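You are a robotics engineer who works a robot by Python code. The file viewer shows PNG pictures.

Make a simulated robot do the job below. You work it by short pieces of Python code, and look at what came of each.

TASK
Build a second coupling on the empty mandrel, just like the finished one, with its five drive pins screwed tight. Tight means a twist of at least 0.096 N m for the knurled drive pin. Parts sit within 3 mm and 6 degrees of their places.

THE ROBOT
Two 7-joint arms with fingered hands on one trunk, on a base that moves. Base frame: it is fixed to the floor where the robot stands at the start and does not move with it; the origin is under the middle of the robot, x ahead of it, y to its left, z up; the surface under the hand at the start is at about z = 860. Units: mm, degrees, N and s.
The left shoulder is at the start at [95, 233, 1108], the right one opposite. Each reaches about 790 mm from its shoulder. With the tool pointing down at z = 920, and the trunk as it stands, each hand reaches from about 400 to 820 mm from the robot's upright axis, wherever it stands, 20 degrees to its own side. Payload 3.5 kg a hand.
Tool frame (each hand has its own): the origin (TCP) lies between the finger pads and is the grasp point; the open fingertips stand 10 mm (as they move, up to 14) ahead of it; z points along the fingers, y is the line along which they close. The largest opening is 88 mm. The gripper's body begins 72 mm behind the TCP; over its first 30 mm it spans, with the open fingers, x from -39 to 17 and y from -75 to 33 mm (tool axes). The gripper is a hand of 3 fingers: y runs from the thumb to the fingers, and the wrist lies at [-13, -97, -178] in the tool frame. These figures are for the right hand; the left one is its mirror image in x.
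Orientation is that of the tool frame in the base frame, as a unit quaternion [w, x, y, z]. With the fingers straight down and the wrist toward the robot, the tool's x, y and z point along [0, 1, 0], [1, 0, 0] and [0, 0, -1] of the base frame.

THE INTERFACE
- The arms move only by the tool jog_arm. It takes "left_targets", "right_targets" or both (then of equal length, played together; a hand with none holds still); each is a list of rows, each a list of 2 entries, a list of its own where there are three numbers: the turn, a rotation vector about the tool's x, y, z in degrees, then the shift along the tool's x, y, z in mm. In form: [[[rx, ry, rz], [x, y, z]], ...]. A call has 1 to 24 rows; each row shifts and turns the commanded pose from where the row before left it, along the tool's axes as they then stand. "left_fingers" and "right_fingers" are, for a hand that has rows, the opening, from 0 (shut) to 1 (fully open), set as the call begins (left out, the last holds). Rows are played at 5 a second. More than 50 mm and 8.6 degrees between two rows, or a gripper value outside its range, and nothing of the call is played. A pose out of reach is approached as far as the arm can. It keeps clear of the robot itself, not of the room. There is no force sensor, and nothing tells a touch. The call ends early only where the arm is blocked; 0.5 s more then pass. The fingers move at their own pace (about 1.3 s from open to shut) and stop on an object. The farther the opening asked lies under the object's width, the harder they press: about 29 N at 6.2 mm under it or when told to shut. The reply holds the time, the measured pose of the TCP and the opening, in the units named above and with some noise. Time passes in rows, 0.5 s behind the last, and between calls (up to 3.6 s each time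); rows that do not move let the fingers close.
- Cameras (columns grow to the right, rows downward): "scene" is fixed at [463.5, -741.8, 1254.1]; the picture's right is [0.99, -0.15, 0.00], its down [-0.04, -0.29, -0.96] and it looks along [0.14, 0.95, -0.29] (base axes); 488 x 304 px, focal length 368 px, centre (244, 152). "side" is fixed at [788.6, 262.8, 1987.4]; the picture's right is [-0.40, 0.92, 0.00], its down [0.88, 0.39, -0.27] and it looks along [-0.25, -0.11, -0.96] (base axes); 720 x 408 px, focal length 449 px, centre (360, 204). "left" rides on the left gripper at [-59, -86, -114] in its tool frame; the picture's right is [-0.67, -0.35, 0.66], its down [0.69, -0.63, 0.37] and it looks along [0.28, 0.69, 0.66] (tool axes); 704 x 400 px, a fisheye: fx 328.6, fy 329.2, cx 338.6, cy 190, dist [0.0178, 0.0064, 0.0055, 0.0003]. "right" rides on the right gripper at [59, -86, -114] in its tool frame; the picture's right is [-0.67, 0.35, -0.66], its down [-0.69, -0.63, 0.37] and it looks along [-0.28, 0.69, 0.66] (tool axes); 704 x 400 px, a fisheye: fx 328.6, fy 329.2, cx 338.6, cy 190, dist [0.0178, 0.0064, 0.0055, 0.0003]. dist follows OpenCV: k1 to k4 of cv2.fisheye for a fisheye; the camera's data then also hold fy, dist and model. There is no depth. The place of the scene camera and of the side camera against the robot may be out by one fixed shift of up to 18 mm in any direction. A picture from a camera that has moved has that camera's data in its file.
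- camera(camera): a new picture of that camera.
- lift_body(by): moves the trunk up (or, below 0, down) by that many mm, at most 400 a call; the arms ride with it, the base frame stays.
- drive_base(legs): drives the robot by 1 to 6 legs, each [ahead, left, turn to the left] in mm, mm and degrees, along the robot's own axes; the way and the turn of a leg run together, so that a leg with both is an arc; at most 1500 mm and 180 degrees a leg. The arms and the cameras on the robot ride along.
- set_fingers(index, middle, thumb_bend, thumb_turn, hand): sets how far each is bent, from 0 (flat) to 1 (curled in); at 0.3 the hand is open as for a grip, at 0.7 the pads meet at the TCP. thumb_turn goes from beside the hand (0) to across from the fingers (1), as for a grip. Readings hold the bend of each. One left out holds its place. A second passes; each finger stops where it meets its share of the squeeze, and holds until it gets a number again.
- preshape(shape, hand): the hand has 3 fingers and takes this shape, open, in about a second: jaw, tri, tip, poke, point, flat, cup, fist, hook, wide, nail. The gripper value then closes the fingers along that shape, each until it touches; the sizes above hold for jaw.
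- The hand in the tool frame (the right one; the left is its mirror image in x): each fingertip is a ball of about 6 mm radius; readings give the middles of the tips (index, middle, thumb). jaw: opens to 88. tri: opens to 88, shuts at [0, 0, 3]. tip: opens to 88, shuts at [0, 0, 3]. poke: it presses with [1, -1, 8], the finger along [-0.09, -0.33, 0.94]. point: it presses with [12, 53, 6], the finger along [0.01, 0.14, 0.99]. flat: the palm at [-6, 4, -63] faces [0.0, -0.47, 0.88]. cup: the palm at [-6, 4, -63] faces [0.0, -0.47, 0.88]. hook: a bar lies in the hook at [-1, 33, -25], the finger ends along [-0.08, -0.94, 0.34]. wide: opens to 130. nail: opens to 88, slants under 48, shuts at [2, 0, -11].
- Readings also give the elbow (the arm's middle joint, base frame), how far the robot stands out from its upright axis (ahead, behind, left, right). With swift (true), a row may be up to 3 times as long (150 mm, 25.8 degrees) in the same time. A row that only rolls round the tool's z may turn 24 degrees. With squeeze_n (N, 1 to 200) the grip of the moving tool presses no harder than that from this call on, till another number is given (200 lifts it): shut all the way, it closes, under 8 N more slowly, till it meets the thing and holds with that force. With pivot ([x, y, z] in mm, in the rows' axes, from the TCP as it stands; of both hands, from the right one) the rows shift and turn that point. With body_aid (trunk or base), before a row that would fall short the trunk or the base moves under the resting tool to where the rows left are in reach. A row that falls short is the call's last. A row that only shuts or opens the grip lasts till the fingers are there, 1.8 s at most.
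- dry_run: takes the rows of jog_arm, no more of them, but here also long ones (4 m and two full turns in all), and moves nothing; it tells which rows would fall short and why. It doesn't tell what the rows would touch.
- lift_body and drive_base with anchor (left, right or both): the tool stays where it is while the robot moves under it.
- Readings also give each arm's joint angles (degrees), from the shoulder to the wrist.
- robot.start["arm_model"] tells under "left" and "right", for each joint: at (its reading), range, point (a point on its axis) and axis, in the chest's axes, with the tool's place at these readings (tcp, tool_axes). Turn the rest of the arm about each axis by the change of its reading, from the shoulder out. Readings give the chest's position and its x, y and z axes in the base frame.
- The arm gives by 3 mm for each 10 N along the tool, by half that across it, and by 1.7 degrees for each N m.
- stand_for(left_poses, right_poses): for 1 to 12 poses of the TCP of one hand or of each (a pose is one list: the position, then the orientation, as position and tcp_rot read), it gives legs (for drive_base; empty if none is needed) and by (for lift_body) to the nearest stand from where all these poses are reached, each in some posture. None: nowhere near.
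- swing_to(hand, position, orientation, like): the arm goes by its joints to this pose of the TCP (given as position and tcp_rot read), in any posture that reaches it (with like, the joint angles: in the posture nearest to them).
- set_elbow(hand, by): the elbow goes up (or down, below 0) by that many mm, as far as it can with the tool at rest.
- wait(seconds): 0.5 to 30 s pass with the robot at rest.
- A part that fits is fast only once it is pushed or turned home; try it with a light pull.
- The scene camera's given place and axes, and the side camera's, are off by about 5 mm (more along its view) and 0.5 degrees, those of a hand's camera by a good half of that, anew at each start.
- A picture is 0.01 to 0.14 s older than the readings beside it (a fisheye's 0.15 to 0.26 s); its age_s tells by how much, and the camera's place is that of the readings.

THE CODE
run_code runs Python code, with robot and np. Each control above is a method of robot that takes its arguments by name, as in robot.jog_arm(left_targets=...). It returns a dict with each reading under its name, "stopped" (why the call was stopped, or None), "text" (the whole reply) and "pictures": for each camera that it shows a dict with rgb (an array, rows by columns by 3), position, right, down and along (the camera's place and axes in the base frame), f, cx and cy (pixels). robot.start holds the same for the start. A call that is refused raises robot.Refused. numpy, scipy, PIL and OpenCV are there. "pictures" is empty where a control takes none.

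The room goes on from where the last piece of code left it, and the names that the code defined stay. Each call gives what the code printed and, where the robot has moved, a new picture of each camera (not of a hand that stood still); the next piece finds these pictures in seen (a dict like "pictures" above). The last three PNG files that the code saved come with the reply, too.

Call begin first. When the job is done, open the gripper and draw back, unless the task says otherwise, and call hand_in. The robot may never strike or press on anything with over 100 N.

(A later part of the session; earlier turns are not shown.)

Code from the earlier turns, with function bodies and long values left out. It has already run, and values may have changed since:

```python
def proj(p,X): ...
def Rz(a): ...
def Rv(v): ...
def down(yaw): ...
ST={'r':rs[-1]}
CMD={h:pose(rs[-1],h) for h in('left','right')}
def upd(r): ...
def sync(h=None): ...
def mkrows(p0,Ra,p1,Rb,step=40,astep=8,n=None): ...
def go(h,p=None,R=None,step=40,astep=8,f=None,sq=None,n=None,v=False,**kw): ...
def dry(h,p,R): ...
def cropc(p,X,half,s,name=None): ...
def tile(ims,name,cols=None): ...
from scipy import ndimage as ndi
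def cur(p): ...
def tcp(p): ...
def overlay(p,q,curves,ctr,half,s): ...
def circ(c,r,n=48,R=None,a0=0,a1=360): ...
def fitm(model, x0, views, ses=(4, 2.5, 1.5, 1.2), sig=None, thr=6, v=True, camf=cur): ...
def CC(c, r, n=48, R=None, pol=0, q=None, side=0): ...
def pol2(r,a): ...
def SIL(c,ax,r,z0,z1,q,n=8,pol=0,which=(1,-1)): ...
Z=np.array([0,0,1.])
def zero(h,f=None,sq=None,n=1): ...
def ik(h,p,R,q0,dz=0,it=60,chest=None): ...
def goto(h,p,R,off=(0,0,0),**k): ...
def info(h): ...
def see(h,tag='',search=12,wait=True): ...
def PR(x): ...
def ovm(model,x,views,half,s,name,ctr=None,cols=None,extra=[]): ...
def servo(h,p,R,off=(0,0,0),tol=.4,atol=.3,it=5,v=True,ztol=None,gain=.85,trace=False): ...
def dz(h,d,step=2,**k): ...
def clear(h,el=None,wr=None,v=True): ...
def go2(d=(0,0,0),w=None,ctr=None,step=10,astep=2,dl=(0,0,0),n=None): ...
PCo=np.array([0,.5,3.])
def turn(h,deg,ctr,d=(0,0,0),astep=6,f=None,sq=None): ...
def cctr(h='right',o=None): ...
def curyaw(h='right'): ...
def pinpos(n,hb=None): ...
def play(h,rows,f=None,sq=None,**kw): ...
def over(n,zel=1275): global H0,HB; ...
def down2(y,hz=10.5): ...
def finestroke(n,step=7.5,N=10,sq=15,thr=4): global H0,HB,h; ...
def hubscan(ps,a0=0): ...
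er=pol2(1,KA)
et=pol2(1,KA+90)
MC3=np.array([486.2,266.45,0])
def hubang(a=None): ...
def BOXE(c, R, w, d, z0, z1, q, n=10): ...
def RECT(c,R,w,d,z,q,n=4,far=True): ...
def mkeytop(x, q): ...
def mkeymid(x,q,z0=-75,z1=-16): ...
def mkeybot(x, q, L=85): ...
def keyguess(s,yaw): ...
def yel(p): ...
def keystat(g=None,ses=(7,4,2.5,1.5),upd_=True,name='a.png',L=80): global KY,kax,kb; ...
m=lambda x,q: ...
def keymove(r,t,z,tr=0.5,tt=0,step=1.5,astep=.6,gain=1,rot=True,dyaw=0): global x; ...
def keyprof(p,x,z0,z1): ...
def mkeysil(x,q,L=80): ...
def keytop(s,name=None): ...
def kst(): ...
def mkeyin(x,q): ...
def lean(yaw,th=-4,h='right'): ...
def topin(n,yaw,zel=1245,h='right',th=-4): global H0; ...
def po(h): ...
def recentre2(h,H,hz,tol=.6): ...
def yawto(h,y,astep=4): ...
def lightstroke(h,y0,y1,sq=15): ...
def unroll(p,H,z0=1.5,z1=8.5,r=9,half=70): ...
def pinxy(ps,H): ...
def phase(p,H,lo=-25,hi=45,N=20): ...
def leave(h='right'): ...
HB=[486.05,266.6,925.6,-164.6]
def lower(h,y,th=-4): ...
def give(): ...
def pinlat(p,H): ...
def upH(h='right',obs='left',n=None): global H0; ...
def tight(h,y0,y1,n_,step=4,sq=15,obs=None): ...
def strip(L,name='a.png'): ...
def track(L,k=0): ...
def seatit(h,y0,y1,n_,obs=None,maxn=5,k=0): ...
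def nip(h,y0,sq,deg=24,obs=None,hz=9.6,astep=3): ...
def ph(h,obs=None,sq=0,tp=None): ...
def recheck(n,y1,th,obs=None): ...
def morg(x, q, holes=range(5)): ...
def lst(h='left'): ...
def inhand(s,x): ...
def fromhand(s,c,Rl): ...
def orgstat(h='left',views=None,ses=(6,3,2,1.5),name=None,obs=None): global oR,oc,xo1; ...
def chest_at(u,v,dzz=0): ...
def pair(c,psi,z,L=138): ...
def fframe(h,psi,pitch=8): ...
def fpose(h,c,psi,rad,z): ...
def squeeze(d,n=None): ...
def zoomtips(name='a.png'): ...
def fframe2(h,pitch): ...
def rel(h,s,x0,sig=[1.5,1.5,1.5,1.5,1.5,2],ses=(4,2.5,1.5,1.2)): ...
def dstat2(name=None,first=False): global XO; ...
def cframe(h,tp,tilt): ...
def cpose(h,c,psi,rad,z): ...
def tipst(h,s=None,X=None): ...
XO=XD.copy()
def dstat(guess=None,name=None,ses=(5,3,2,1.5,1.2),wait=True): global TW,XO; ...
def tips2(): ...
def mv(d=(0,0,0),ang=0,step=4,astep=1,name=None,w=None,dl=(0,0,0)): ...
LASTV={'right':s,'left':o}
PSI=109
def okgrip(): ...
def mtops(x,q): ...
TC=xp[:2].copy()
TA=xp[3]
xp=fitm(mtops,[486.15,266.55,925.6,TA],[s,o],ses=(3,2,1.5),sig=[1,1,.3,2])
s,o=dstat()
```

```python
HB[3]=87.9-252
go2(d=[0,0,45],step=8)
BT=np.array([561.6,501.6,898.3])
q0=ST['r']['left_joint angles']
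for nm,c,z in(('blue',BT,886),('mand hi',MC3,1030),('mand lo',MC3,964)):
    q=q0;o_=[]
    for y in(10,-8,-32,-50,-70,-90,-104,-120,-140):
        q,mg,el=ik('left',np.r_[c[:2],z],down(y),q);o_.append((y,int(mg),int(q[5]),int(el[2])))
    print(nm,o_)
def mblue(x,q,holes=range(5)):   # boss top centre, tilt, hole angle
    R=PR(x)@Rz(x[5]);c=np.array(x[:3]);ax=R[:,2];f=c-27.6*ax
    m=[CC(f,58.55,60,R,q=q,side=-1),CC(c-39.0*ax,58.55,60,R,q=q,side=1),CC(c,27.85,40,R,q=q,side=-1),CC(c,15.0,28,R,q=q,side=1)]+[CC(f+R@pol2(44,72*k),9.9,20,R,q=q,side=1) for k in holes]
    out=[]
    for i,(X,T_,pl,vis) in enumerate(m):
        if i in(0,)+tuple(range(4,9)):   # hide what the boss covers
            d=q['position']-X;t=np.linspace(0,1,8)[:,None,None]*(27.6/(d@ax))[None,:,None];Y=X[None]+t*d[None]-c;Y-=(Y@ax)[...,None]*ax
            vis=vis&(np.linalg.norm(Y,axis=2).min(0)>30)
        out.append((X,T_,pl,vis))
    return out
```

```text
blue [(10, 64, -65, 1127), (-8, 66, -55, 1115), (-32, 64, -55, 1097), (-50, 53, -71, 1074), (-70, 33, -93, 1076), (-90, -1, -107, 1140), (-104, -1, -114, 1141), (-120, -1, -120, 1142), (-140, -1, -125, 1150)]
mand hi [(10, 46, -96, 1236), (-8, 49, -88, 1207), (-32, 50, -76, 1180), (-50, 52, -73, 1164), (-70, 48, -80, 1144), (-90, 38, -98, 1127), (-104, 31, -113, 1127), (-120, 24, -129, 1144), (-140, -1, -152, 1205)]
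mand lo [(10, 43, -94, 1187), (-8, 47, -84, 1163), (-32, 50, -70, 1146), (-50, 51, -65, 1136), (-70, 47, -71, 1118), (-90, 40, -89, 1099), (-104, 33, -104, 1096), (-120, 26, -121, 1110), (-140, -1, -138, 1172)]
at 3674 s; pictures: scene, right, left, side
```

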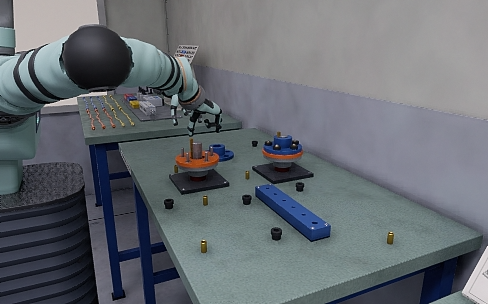

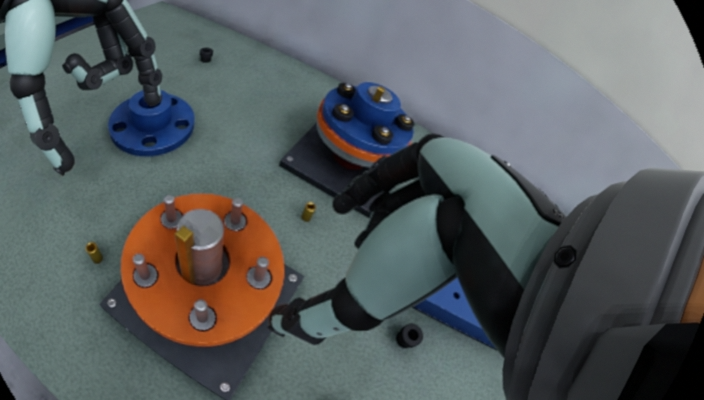

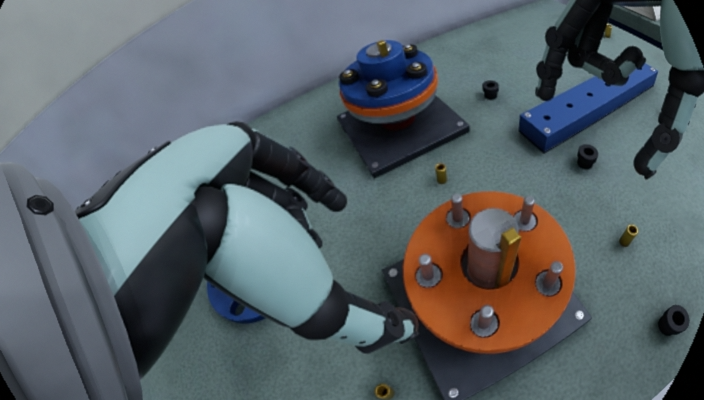

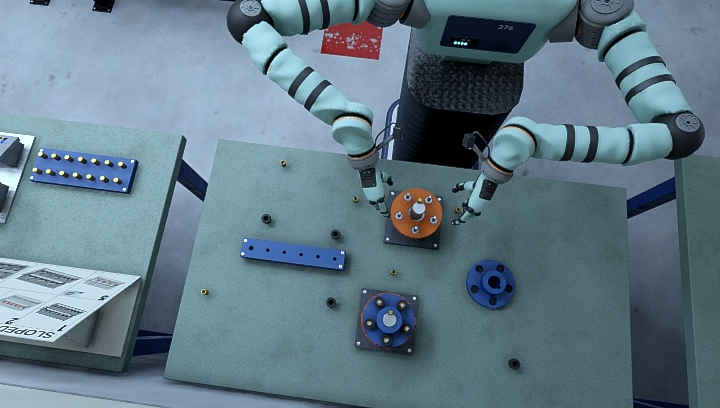

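```python
go2(d=pol2(-60,PSI),dl=pol2(120,PSI),step=10)
upd(robot.preshape(shape='fist',hand='right'));upd(robot.preshape(shape='tri',hand='left'));zero('left',1,200,n=2);sync()
RP0=(np.array([505,135,960.]),down(92))
print(dry('right',RP0[0]+[0,0,50],RP0[1]))
go('right',RP0[0]+[0,0,50],RP0[1],step=10,astep=4);go('right',RP0[0],step=10);info('right');clear('right')
oL=PCo*[-1,1,1]
goto('left',BT+[0,0,70],down(-62),oL,step=12,astep=4)
goto('left',BT+[0,0,25],down(-62),oL,step=8)
s=servo('left',BT+[0,0,22],down(-62),oL,tol=1,ztol=1);info('left');clear('left')
xb=fitm(mblue,[*BT,0,0,168.45],[s],sig=[3,3,.3,.2,.2,3]);ovm(mblue,xb,[s],120,5,'a.png')
```

```text
every row is in reach
right fingertips at the last pose, as now bent (base frame): [[500.0, 130.0, 1059.0], [513.0, 129.0, 1059.0], [487.0, 150.0, 1027.0]]
right w 0.2 tips [[5.3, -4.5, -48.5], [-8.3, -5.7, -48.2], [16.9, 15.6, -15.8]] q [76.3, 82.3, -73.3, 107.2, 135.0, -57.9, -30.0] elbow [342.7, -185.2, 1196.0]
right elbow [ 342.7 -185.2 1196. ] clear [(168, 'cam', 'table'), (179, 'cam', 'hubpins'), (200, 'cam', 'key'), (203, 'cam', 'mandrel')]
servo left 3 e [0.19 0.16 0.28] w [-0.08 -0.17  0.  ] n 146
left w 82.8 tips [[-7.1, 49.1, 1.9], [6.8, 50.3, 3.6], [0.5, -50.2, 0.7]] q [80.3, 37.2, -62.8, 52.9, 130.3, -76.2, -34.0] elbow [240.5, 632.6, 1118.6]
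left elbow [ 240.5  632.6 1118.6] clear [(128, 'cam', 'table'), (131, 'cam', 'blue'), (164, 'fore', 'blue'), (169, 'fore', 'table')]
fit [561.12 501.79 898.51   0.01   0.04 168.35] n 90 med 0.15 sd [0.07 0.09 0.11 0.12 0.11 0.12]
at 3697 s; pictures: scene, right, left, side, a.png
```

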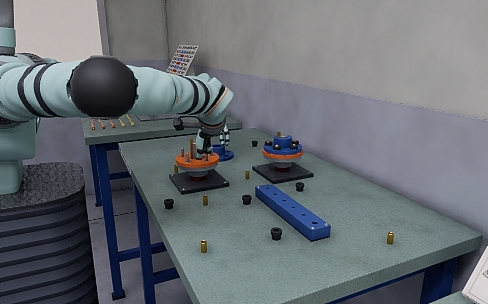

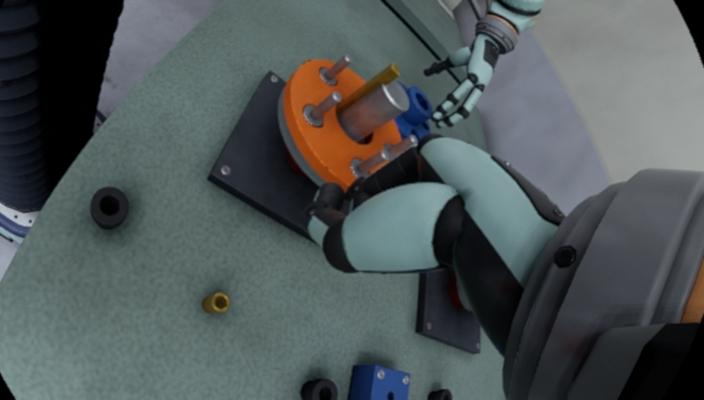

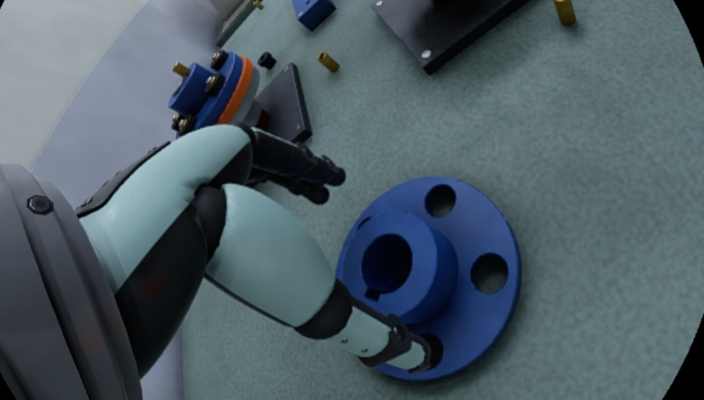

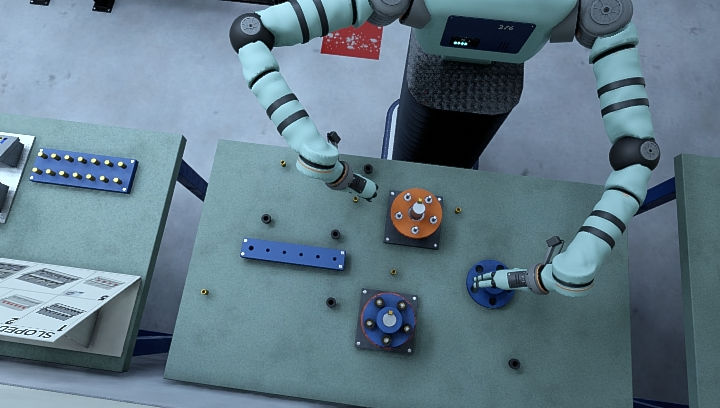

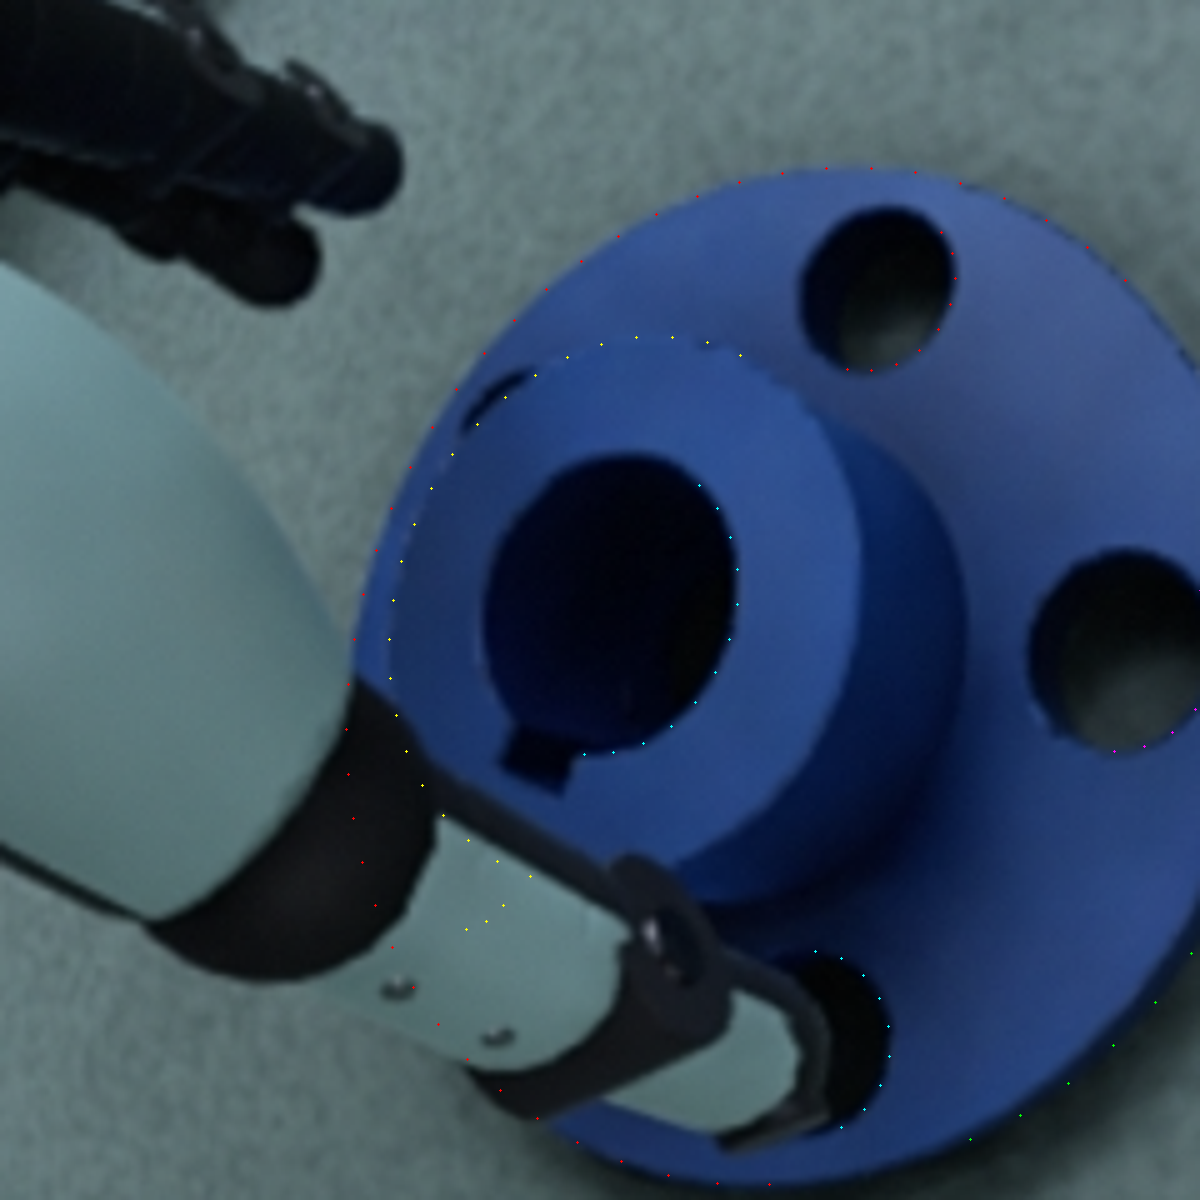

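```python
def kway(x):
    R=PR(x)@Rz(x[5]-108);c=np.array(x[:3])
    return np.array([c+R@np.array([r_,t_,0]) for r_,t_ in[(14.6,-4.2),(17,-4.2),(19.4,-4.2),(19.4,0),(19.4,4.2),(17,4.2),(14.6,4.2)]])
im1=overlay(s,cur(s),[kway(xb)],kway(xb)[3],25,14)
BT=xb[:3].copy();BT[2]=898.3
dz('left',-33,4);s=servo('left',BT+[0,0,-12],down(-62),oL,tol=.6,ztol=.7,it=3)
zero('left',0,29,n=8);info('left')
XB=xb.copy();BI=[None]
def bstat(guess=None,obs=False,name=None,ses=(5,3,2,1.5),h='left'):
    global XB
    s=see(h);V=[s]+([see('right',wait=False)] if obs else [])
    g=guess if guess is not None else fromhand(s,*BI[0])
    XB=fitm(mblue,g,V,ses=ses,sig=[2]*6,v=False);BI[0]=inhand(s,XB);LASTV[h]=s
    if obs:LASTV['right']=V[1]
    a,Ra=tcp(s)
    print('t',ST['r']['clock'],'hub',XB,'in hand',BI[0][0],np.degrees(BI[0][1][:2,2]),'give',CMD[h][0]-a,'w',ST['r'][h+'_gripper_width'])
    if name:ovm(mblue,XB,V,150,3,name,ctr=XB[:3]-[0,0,15])
    return V
bstat(xb)
dz('left',5,1);bstat();dz('left',5,1);bstat()
for i in range(3):upd(robot.wait(seconds=6));bstat(name='b.png')
im1.save('a.png');info('left')
```

```text
servo left 2 e [-0.04  0.11  0.52] w [-0.08 -0.15 -0.01] n 127
left w 41.9 tips [[-7.8, 29.5, 3.0], [7.9, 31.0, 3.5], [-0.3, -31.0, 2.8]] q [77.5, 34.7, -62.2, 49.8, 128.4, -74.3, -37.9] elbow [238.9, 625.7, 1101.3]
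t 3705.6 hub [561.1  501.82 898.52   0.06   0.04 168.48] in hand [ 0.17  0.71 -9.73] [-0.11 -0.16] give [-0.76 -0.7  -0.79] w 41.9
t 3707.5 hub [562.28 501.42 898.77  -0.09  -0.08 170.16] in hand [-0.18  0.51 -8.88] [-0.18 -0.34] give [-2.35 -0.27  3.12] w 41.4
t 3709.2 hub [562.36 501.1  904.52  -0.36   0.75 168.41] in hand [ 0.24  0.85 -8.62] [ 0.68 -0.12] give [-1.9  -0.05  2.11] w 40.5
t 3715.7 hub [562.45 501.29 904.29  -0.36   0.73 168.73] in hand [ 0.44  0.73 -8.54] [ 0.64 -0.13] give [-1.86 -0.04  2.26] w 39.8
t 3722.2 hub [561.51 500.89 904.24  -0.67   1.02 171.19] in hand [-0.59  0.63 -8.49] [ 1.07 -0.27] give [-1.89 -0.03  2.26] w 40.4
t 3728.8 hub [562.16 501.13 904.34  -0.36   0.83 169.44] in hand [ 0.12  0.74 -8.6 ] [ 0.73 -0.08] give [-1.86 -0.05  2.26] w 40.0
left w 40.0 tips [[-7.5, 29.7, 2.8], [7.9, 30.0, 3.9], [0.6, -31.2, 3.0]] q [77.9, 35.5, -62.1, 51.3, 128.3, -74.5, -36.4] elbow [238.4, 632.5, 1103.2]
at 3729 s; pictures: scene, left, side, b.png, a.png
```

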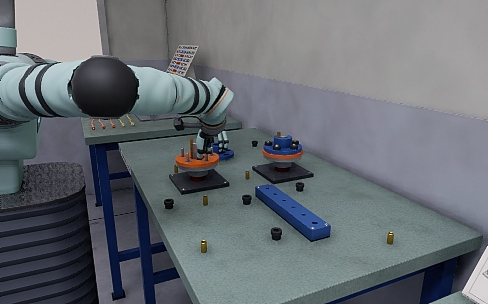

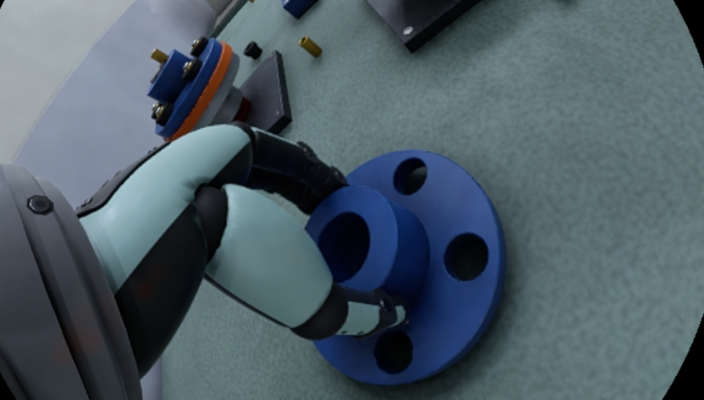

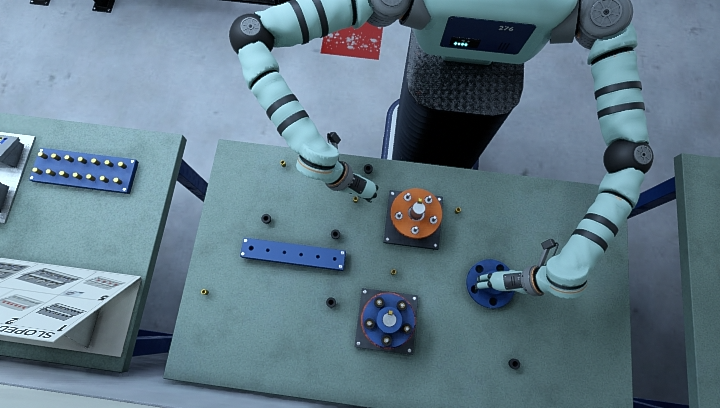

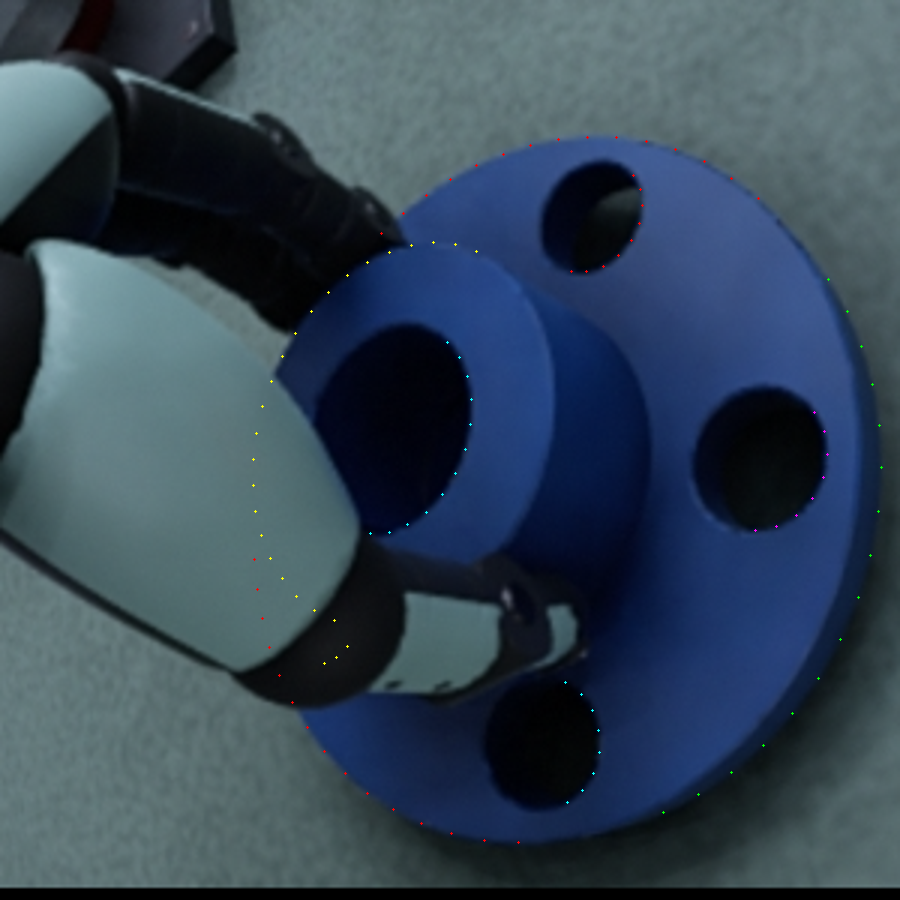

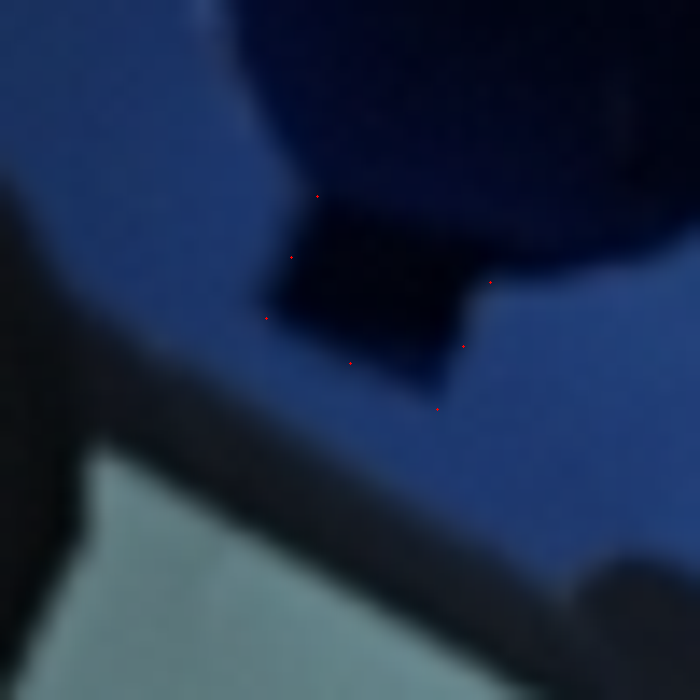

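```python
def mblue(x,q,holes=range(5)):   # boss top centre, tilt, hole angle
    R=PR(x)@Rz(x[5]);c=np.array(x[:3]);ax=R[:,2];f=c-27.6*ax
    m=[CC(f,58.55,60,R,q=q,side=-1),CC(c-39.0*ax,58.55,60,R,q=q,side=1),CC(c,27.85,40,R,q=q,side=-1),CC(c,15.15,28,R,q=q)]+[CC(f+R@pol2(44,72*k),10.0,24,R,q=q) for k in holes]
    out=[]
    for i,(X,T_,pl,vis) in enumerate(m):
        if i in(0,)+tuple(range(4,9)):   # hide what the boss covers
            d=q['position']-X;t=np.linspace(0,1,8)[:,None,None]*(27.6/(d@ax))[None,:,None];Y=X[None]+t*d[None]-c;Y-=(Y@ax)[...,None]*ax
            vis=vis&(np.linalg.norm(Y,axis=2).min(0)>30)
        # keep only points with blue close by
        u=np.round(proj(q,X)).astype(int);bm=q.get('bm')
        if bm is not None:
            ok=(u[:,0]>=0)&(u[:,0]<bm.shape[1])&(u[:,1]>=0)&(u[:,1]<bm.shape[0]);b=np.zeros(len(X),bool);b[ok]=bm[u[ok,1],u[ok,0]];vis=vis&b
        out.append((X,T_,pl,vis))
    return out
def bmask(p):
    a=p['rgb'].astype(float);b=(a[...,2]>a[...,0]*1.45+6)&(a[...,2]>a[...,1]*1.25+4);p['bm']=ndi.binary_dilation(ndi.binary_opening(b),iterations=5);return p
def bstat(guess=None,obs=False,name=None,ses=(5,3,2,1.5),h='left'):
    global XB
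    s=bmask(see(h));V=[s]+([bmask(see('right',wait=False))] if obs else [])
    g=guess if guess is not None else fromhand(s,*BI[0])
    XB=fitm(mblue,g,V,ses=ses,sig=[2]*6,v=False);BI[0]=inhand(s,XB);LASTV[h]=s
    if obs:LASTV['right']=V[1]
    a,Ra=tcp(s)
    print('t',ST['r']['clock'],'hub',XB,'in hand',BI[0][0],np.degrees(BI[0][1][:2,2]),'give',CMD[h][0]-a,'w',ST['r'][h+'_gripper_width'])
    if name:ovm(mblue,XB,V,150,3,name,ctr=XB[:3]-[0,0,15])
    return V
for i in range(3):V=bstat()
print('bm' in cur(V[0]))
dz('left',3,1)
for i in range(3):
    turn('left',30,cctr('left',oL),astep=3);bstat();info('left')
dz('left',-(XB[2]-898.3)-4.5,1.2);bstat()
zero('left',.95,29,n=6);bstat(XB,name='a.png')
```

```text
t 3729.3 hub [562.22 501.06 904.41  -0.27   0.97 169.48] in hand [ 0.14  0.83 -8.67] [0.82 0.07] give [-1.86 -0.04  2.27] w 40.0
t 3729.8 hub [562.22 501.09 904.44  -0.27   0.98 169.48] in hand [ 0.14  0.8  -8.7 ] [0.83 0.07] give [-1.87 -0.04  2.26] w 40.0
t 3730.3 hub [562.22 501.07 904.42  -0.26   0.99 169.5 ] in hand [ 0.15  0.82 -8.68] [0.84 0.08] give [-1.86 -0.03  2.26] w 40.0
True
t 3734.2 hub [ 561.2   501.83  906.83   -0.93    0.79 -160.8 ] in hand [ 0.3   0.82 -8.33] [0.97 0.02] give [-0.68 -0.46  2.51] w 40.1
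left w 40.1 tips [[-7.5, 29.7, 2.8], [7.9, 30.0, 3.9], [0.6, -31.2, 3.0]] q [80.7, 45.5, -74.9, 72.7, 104.2, -50.8, 6.2] elbow [215.3, 664.9, 1131.0]
t 3737.1 hub [ 561.25  502.3   906.02   -1.33   -0.15 -129.92] in hand [ 0.01  0.61 -8.15] [ 1.01 -0.14] give [-1.11 -0.98  3.14] w 40.1
left w 40.1 tips [[-7.5, 29.7, 2.8], [5.8, 29.6, 3.8], [-1.6, -31.1, 3.7]] q [86.8, 46.4, -85.0, 82.8, 76.6, -54.5, 64.8] elbow [222.6, 664.1, 1152.5]
t 3739.9 hub [ 560.76  501.35  906.58   -0.94   -0.96 -100.08] in hand [ 0.06  0.54 -7.96] [ 0.85 -0.19] give [-0.78  0.04  2.39] w 40.0
left w 40.0 tips [[-7.5, 29.7, 2.8], [5.8, 29.6, 3.8], [0.3, -31.0, 3.7]] q [90.8, 40.5, -88.8, 82.5, 74.9, -76.6, 107.9] elbow [245.0, 635.3, 1162.9]
t 3742.9 hub [ 560.86  501.46  898.41   -0.29    0.08 -100.25] in hand [-0.06  0.64 -8.29] [-0.11  0.22] give [-0.71 -0.13 -1.89] w 40.0
t 3745.8 hub [ 560.94  501.47  898.38   -0.22    0.14 -100.34] in hand [-0.37  1.42 -9.2 ] [-0.22  0.42] give [ 0.03 -0.06 -0.94] w 78.9
at 3746 s; pictures: scene, left, side, a.png
```

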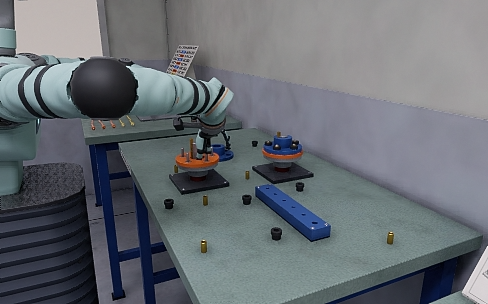

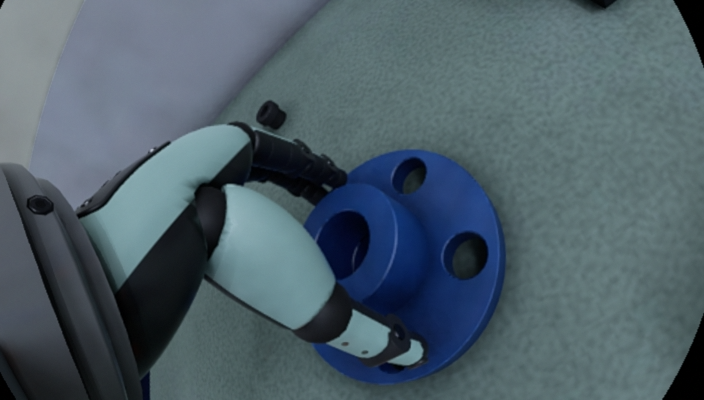

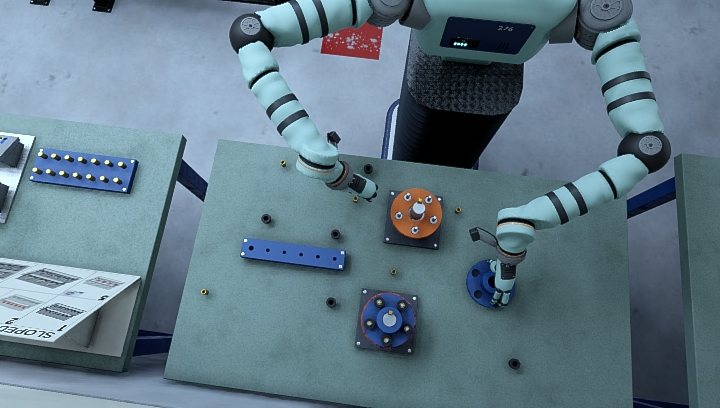

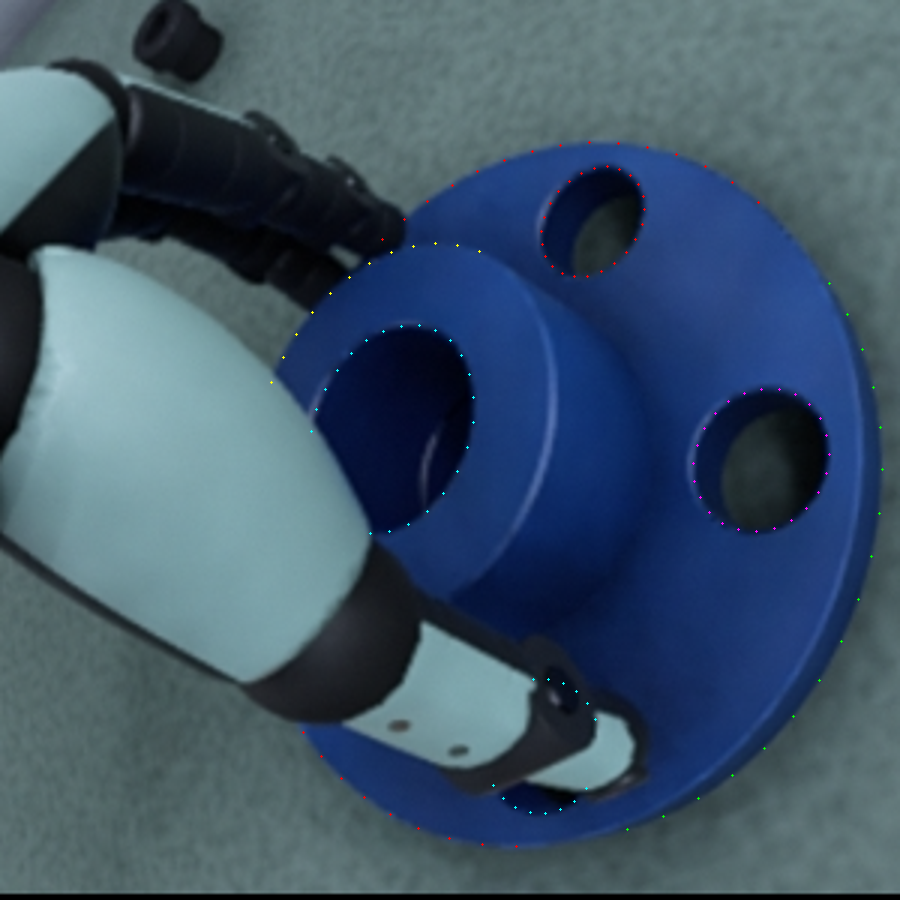

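```python
dz('left',32,5);turn('left',-52.3-curyaw('left'),cctr('left',oL),astep=5)
BT=XB[:3].copy();BT[2]=898.3
s=bmask(servo('left',BT+[0,0,20],down(-52.3),oL,tol=1,ztol=1));xb=fitm(mblue,[*BT,0,0,XB[5]],[s],sig=[3,3,.3,.2,.2,3])
im1=overlay(s,cur(s),[kway(xb)],kway(xb)[3],25,14);im1.save('a.png')
BT[:2]=xb[:2]
dz('left',-32,4);s=servo('left',BT+[0,0,-13],down(-52.3),oL,tol=.5,ztol=.7,it=3)
zero('left',0,29,n=8);info('left')
bstat(xb);dz('left',12,1.5);bstat(name='b.png')
```

```text
servo left 0 e [0.04 0.69 0.46] w [ 0.02 -0.03  0.03] n 139
fit [ 560.55  501.54  898.69    0.22    0.18 -100.16] n 142 med 0.15 sd [0.06 0.05 0.1  0.1  0.09 0.08]
servo left 1 e [-0.07  0.16  0.6 ] w [ 0.03 -0.02 -0.02] n 125
left w 41.6 tips [[-8.0, 30.7, 2.1], [8.0, 31.1, 3.7], [0.1, -29.7, 3.5]] q [77.6, 39.4, -67.1, 59.1, 122.5, -63.5, -26.5] elbow [227.2, 644.2, 1103.6]
t 3759.2 hub [ 560.53  501.61  898.57    0.09    0.2  -100.09] in hand [ -0.12   0.88 -10.9 ] [0.06 0.11] give [-0.42 -1.29 -0.16] w 41.6
t 3761.7 hub [ 561.65  501.18  910.11   -0.33    0.38 -100.68] in hand [ -0.02   0.82 -10.11] [ 0.4  -0.05] give [-1.5  -0.73 -0.5 ] w 41.0
at 3762 s; pictures: scene, left, side, a.png, b.png
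```

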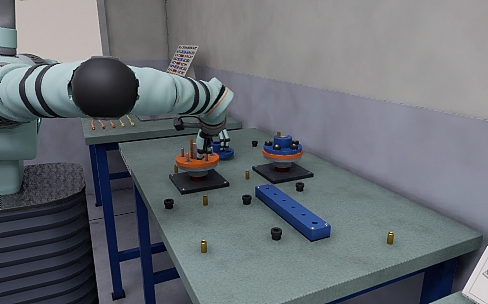

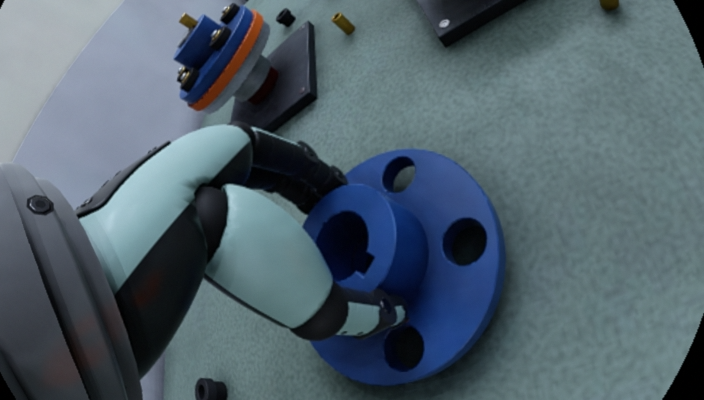

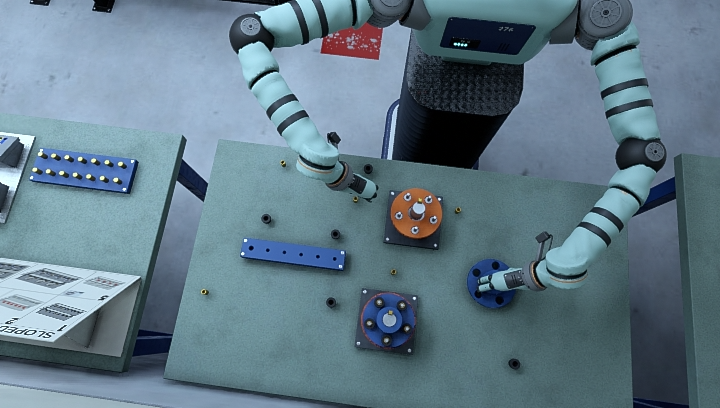

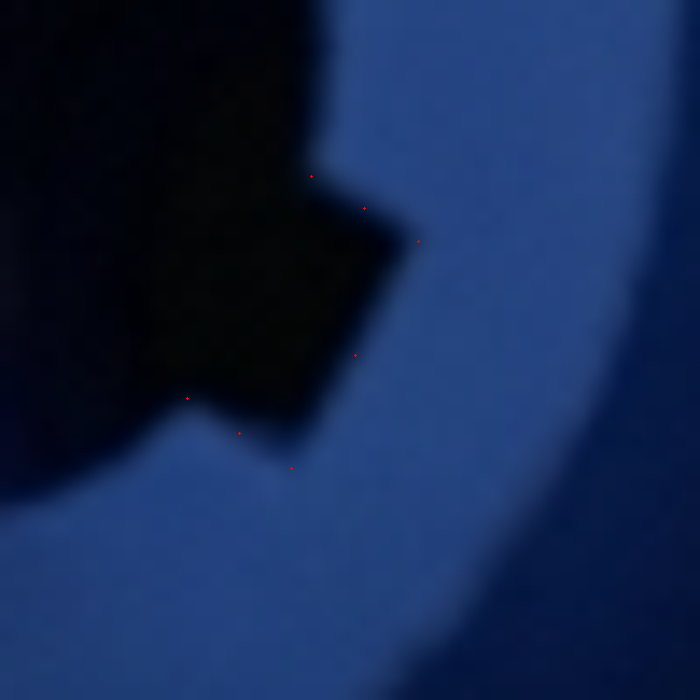

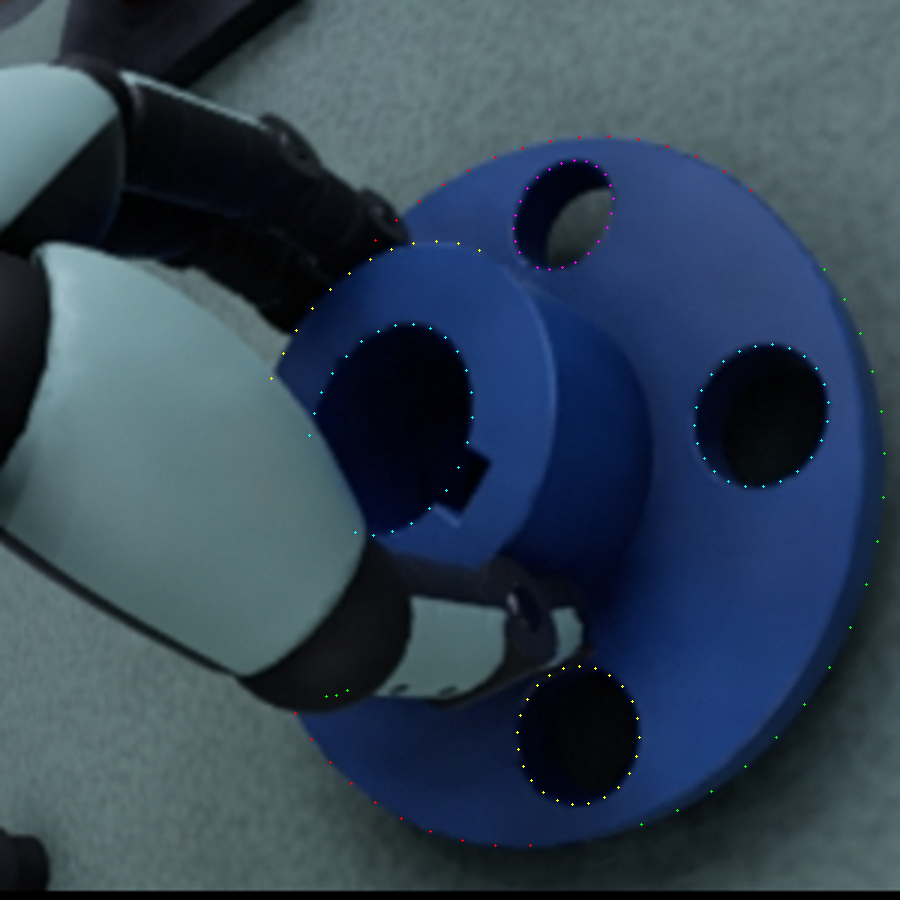

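```python
TB=-56.0
def bmv(tgt,ang=None,step=5,astep=2,level=True,gain=1.,obs=False,name=None,n=None):
    # move so that boss-top centre goes to tgt, hole angle to ang, axis upright
    s=LASTV['left'];a,Ra=tcp(s);p0,Rc=CMD['left']
    w=np.array([-XB[3]*.7*level,-XB[4]*.7*level,0 if ang is None else (ang-XB[5]+180)%360-180]);Q=Rv(w)
    c=XB[:3]+(p0-a);d=np.array(tgt,float)-XB[:3];d[:2]*=gain
    p1=c+Q@(p0-c)+d;R1=Q@Rc
    nn=n or int(max(1,np.ceil(np.linalg.norm(d)/step),np.ceil(np.linalg.norm(w)/astep)))
    if nn>=6:
        ts=np.r_[0,np.cumsum(np.minimum(1,np.minimum(np.arange(1,nn+4),np.arange(nn+3,0,-1))/4))];ts/=ts[-1]
    else: ts=np.linspace(0,1,nn+1)
    rows=[];pp,Rp=p0,Rc
    for t in ts[1:]:
        pt=p0+(p1-p0)*t;Rt=Rv(w*t)@Rc;rows+=mkrows(pp,Rp,pt,Rt,n=1);pp,Rp=pt,Rt
    play('left',rows);return bstat(obs=obs,name=name)
bmv([*XB[:2],910],TB,level=False,astep=3)
bmv([*XB[:2],1048],TB,step=7);assert BI[0][0][2]<-7
bmv([*(XB[:2]+MC3[:2])/2,1048],TB,step=7);assert BI[0][0][2]<-7
V=bmv([*(MC3[:2]+2*er[:2]),1046],TB,step=7,obs=True,name='a.png');info('left');clear('left')
```

```text
t 3766.1 hub [561.44 501.94 909.94  -0.75  -0.24 -56.25] in hand [ 0.01  0.81 -9.71] [ 0.4  -0.11] give [-1.33 -1.42 -0.83] w 40.9
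t 3771.6 hub [ 561.71  501.81 1046.37   -1.31    0.77  -56.64] in hand [ 0.44  1.19 -9.02] [1.85 0.33] give [-1.14 -0.97  0.09] w 40.1
t 3776.6 hub [ 523.86  384.31 1047.03   -0.98    0.3   -55.48] in hand [ 0.15  1.14 -8.92] [1.93 0.2 ] give [-1.09 -1.34  0.95] w 39.8
t 3781.7 hub [ 484.4   264.39 1046.82   -0.02   -0.39  -55.43] in hand [ 0.19  0.59 -9.13] [ 1.85 -0.11] give [-1.78  0.22  0.35] w 39.8
left w 39.8 tips [[-6.8, 29.5, 2.6], [7.9, 31.0, 3.5], [-0.1, -29.8, 3.1]] q [112.7, 28.4, -85.7, 96.3, 91.5, -79.4, 98.5] elbow [266.3, 540.1, 1264.6]
left elbow [ 266.3  540.1 1264.6] clear [(152, 'cam', 'key'), (166, 'cam', 'mandrel'), (169, 'cam', 'hubpins'), (186, 'fore', 'key')]
at 3782 s; pictures: scene, left, side, a.png
```

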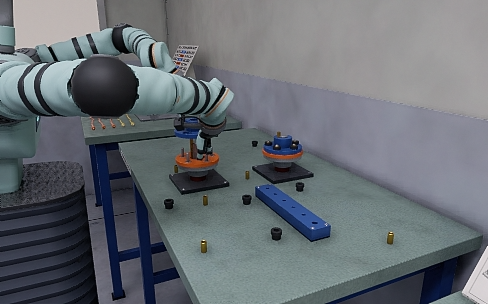

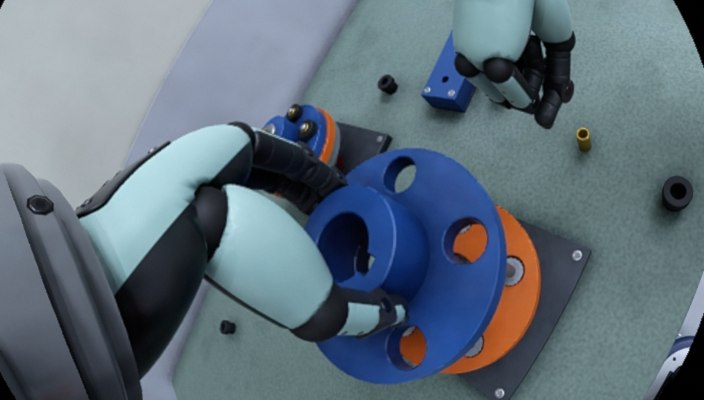

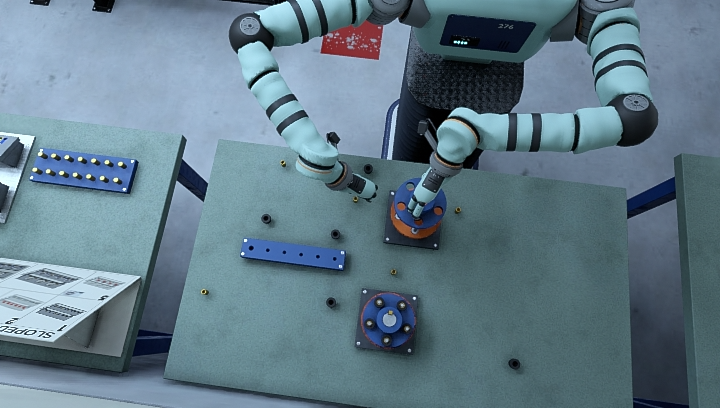

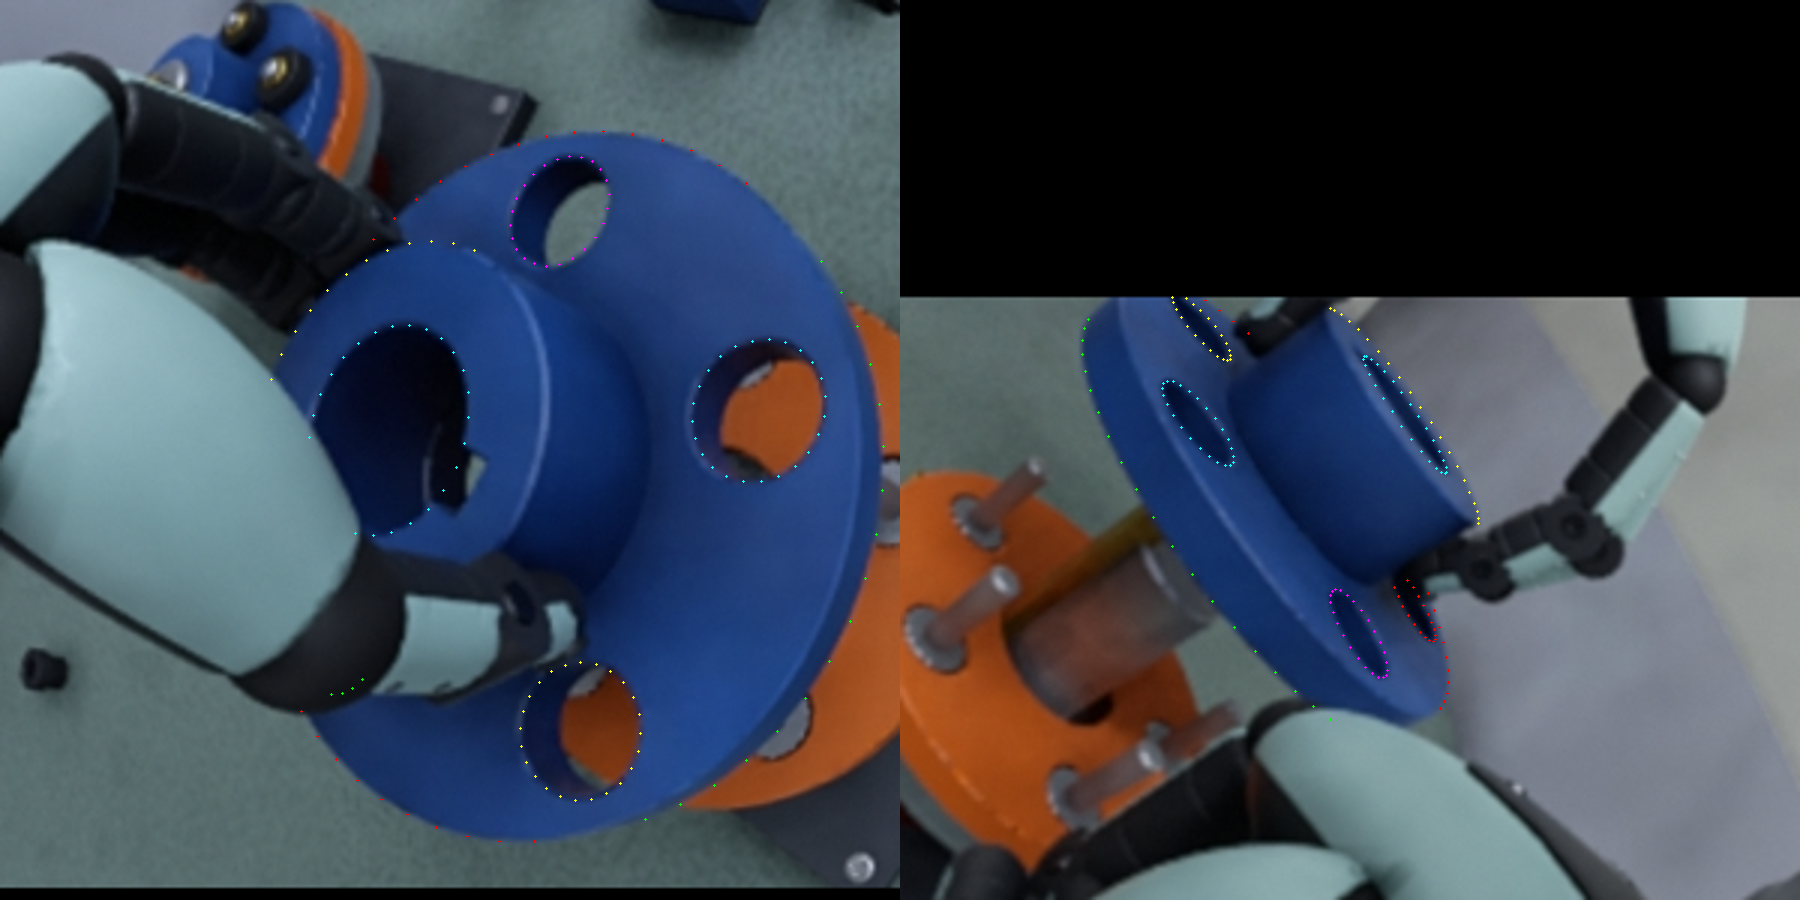

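```python
MB=np.array([486.3,266.5,0.])
def bbot(): return XB[:3]-39.4*PR(XB)[:,2]
def bstep(zb,offr=0,gain=.8,step=1.5,name=None,ang=TB):
    b=bbot();e=MB+offr*er-b;e[2]=0
    bmv(np.r_[XB[:2]+e[:2]*gain,zb+39.4],ang,step=step,astep=1,obs=True,name=name)
    b=bbot();print('    bottom r %.2f t %.2f z %.2f'%((b-MB)@er,(b-MB)@et,b[2]));return b
b=bstep(998,2,step=2)
for i in range(3):
    if abs((b-MB)@et)<.35 and abs((b-MB)@er-2)<.8:break
    b=bstep(997.5-i*.7,2)
b=bstep(992,2)
b=bstep(987,1.5,name='a.png')
```

```text
t 3783.4 hub [ 483.19  266.   1036.68   -0.29   -0.18  -55.91] in hand [ 0.34  0.76 -8.91] [ 2.14 -0.07] give [-0.64 -0.01  0.85] w 39.8
    bottom r 3.07 t -0.17 z 997.28
t 3784.4 hub [ 484.42  266.45 1037.27   -0.18   -0.27  -55.98] in hand [ 0.3   0.71 -8.91] [ 2.01 -0.15] give [-1.08 -0.34  0.48] w 39.8
    bottom r 1.68 t -0.31 z 997.87
t 3786.0 hub [ 484.96  266.54 1031.01   -0.02    0.34  -55.94] in hand [ 0.32  0.8  -8.81] [ 1.97 -0.14] give [-1.64 -0.73  0.77] w 39.9
    bottom r 1.51 t -0.46 z 991.61
t 3787.8 hub [ 484.78  266.19 1026.72   -0.23    0.43  -57.74] in hand [ 0.94  1.24 -8.72] [2.63 0.28] give [-0.86 -0.23  0.39] w 40.3
    bottom r 1.88 t -0.05 z 987.32
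at 3788 s; pictures: scene, left, side, a.png
```

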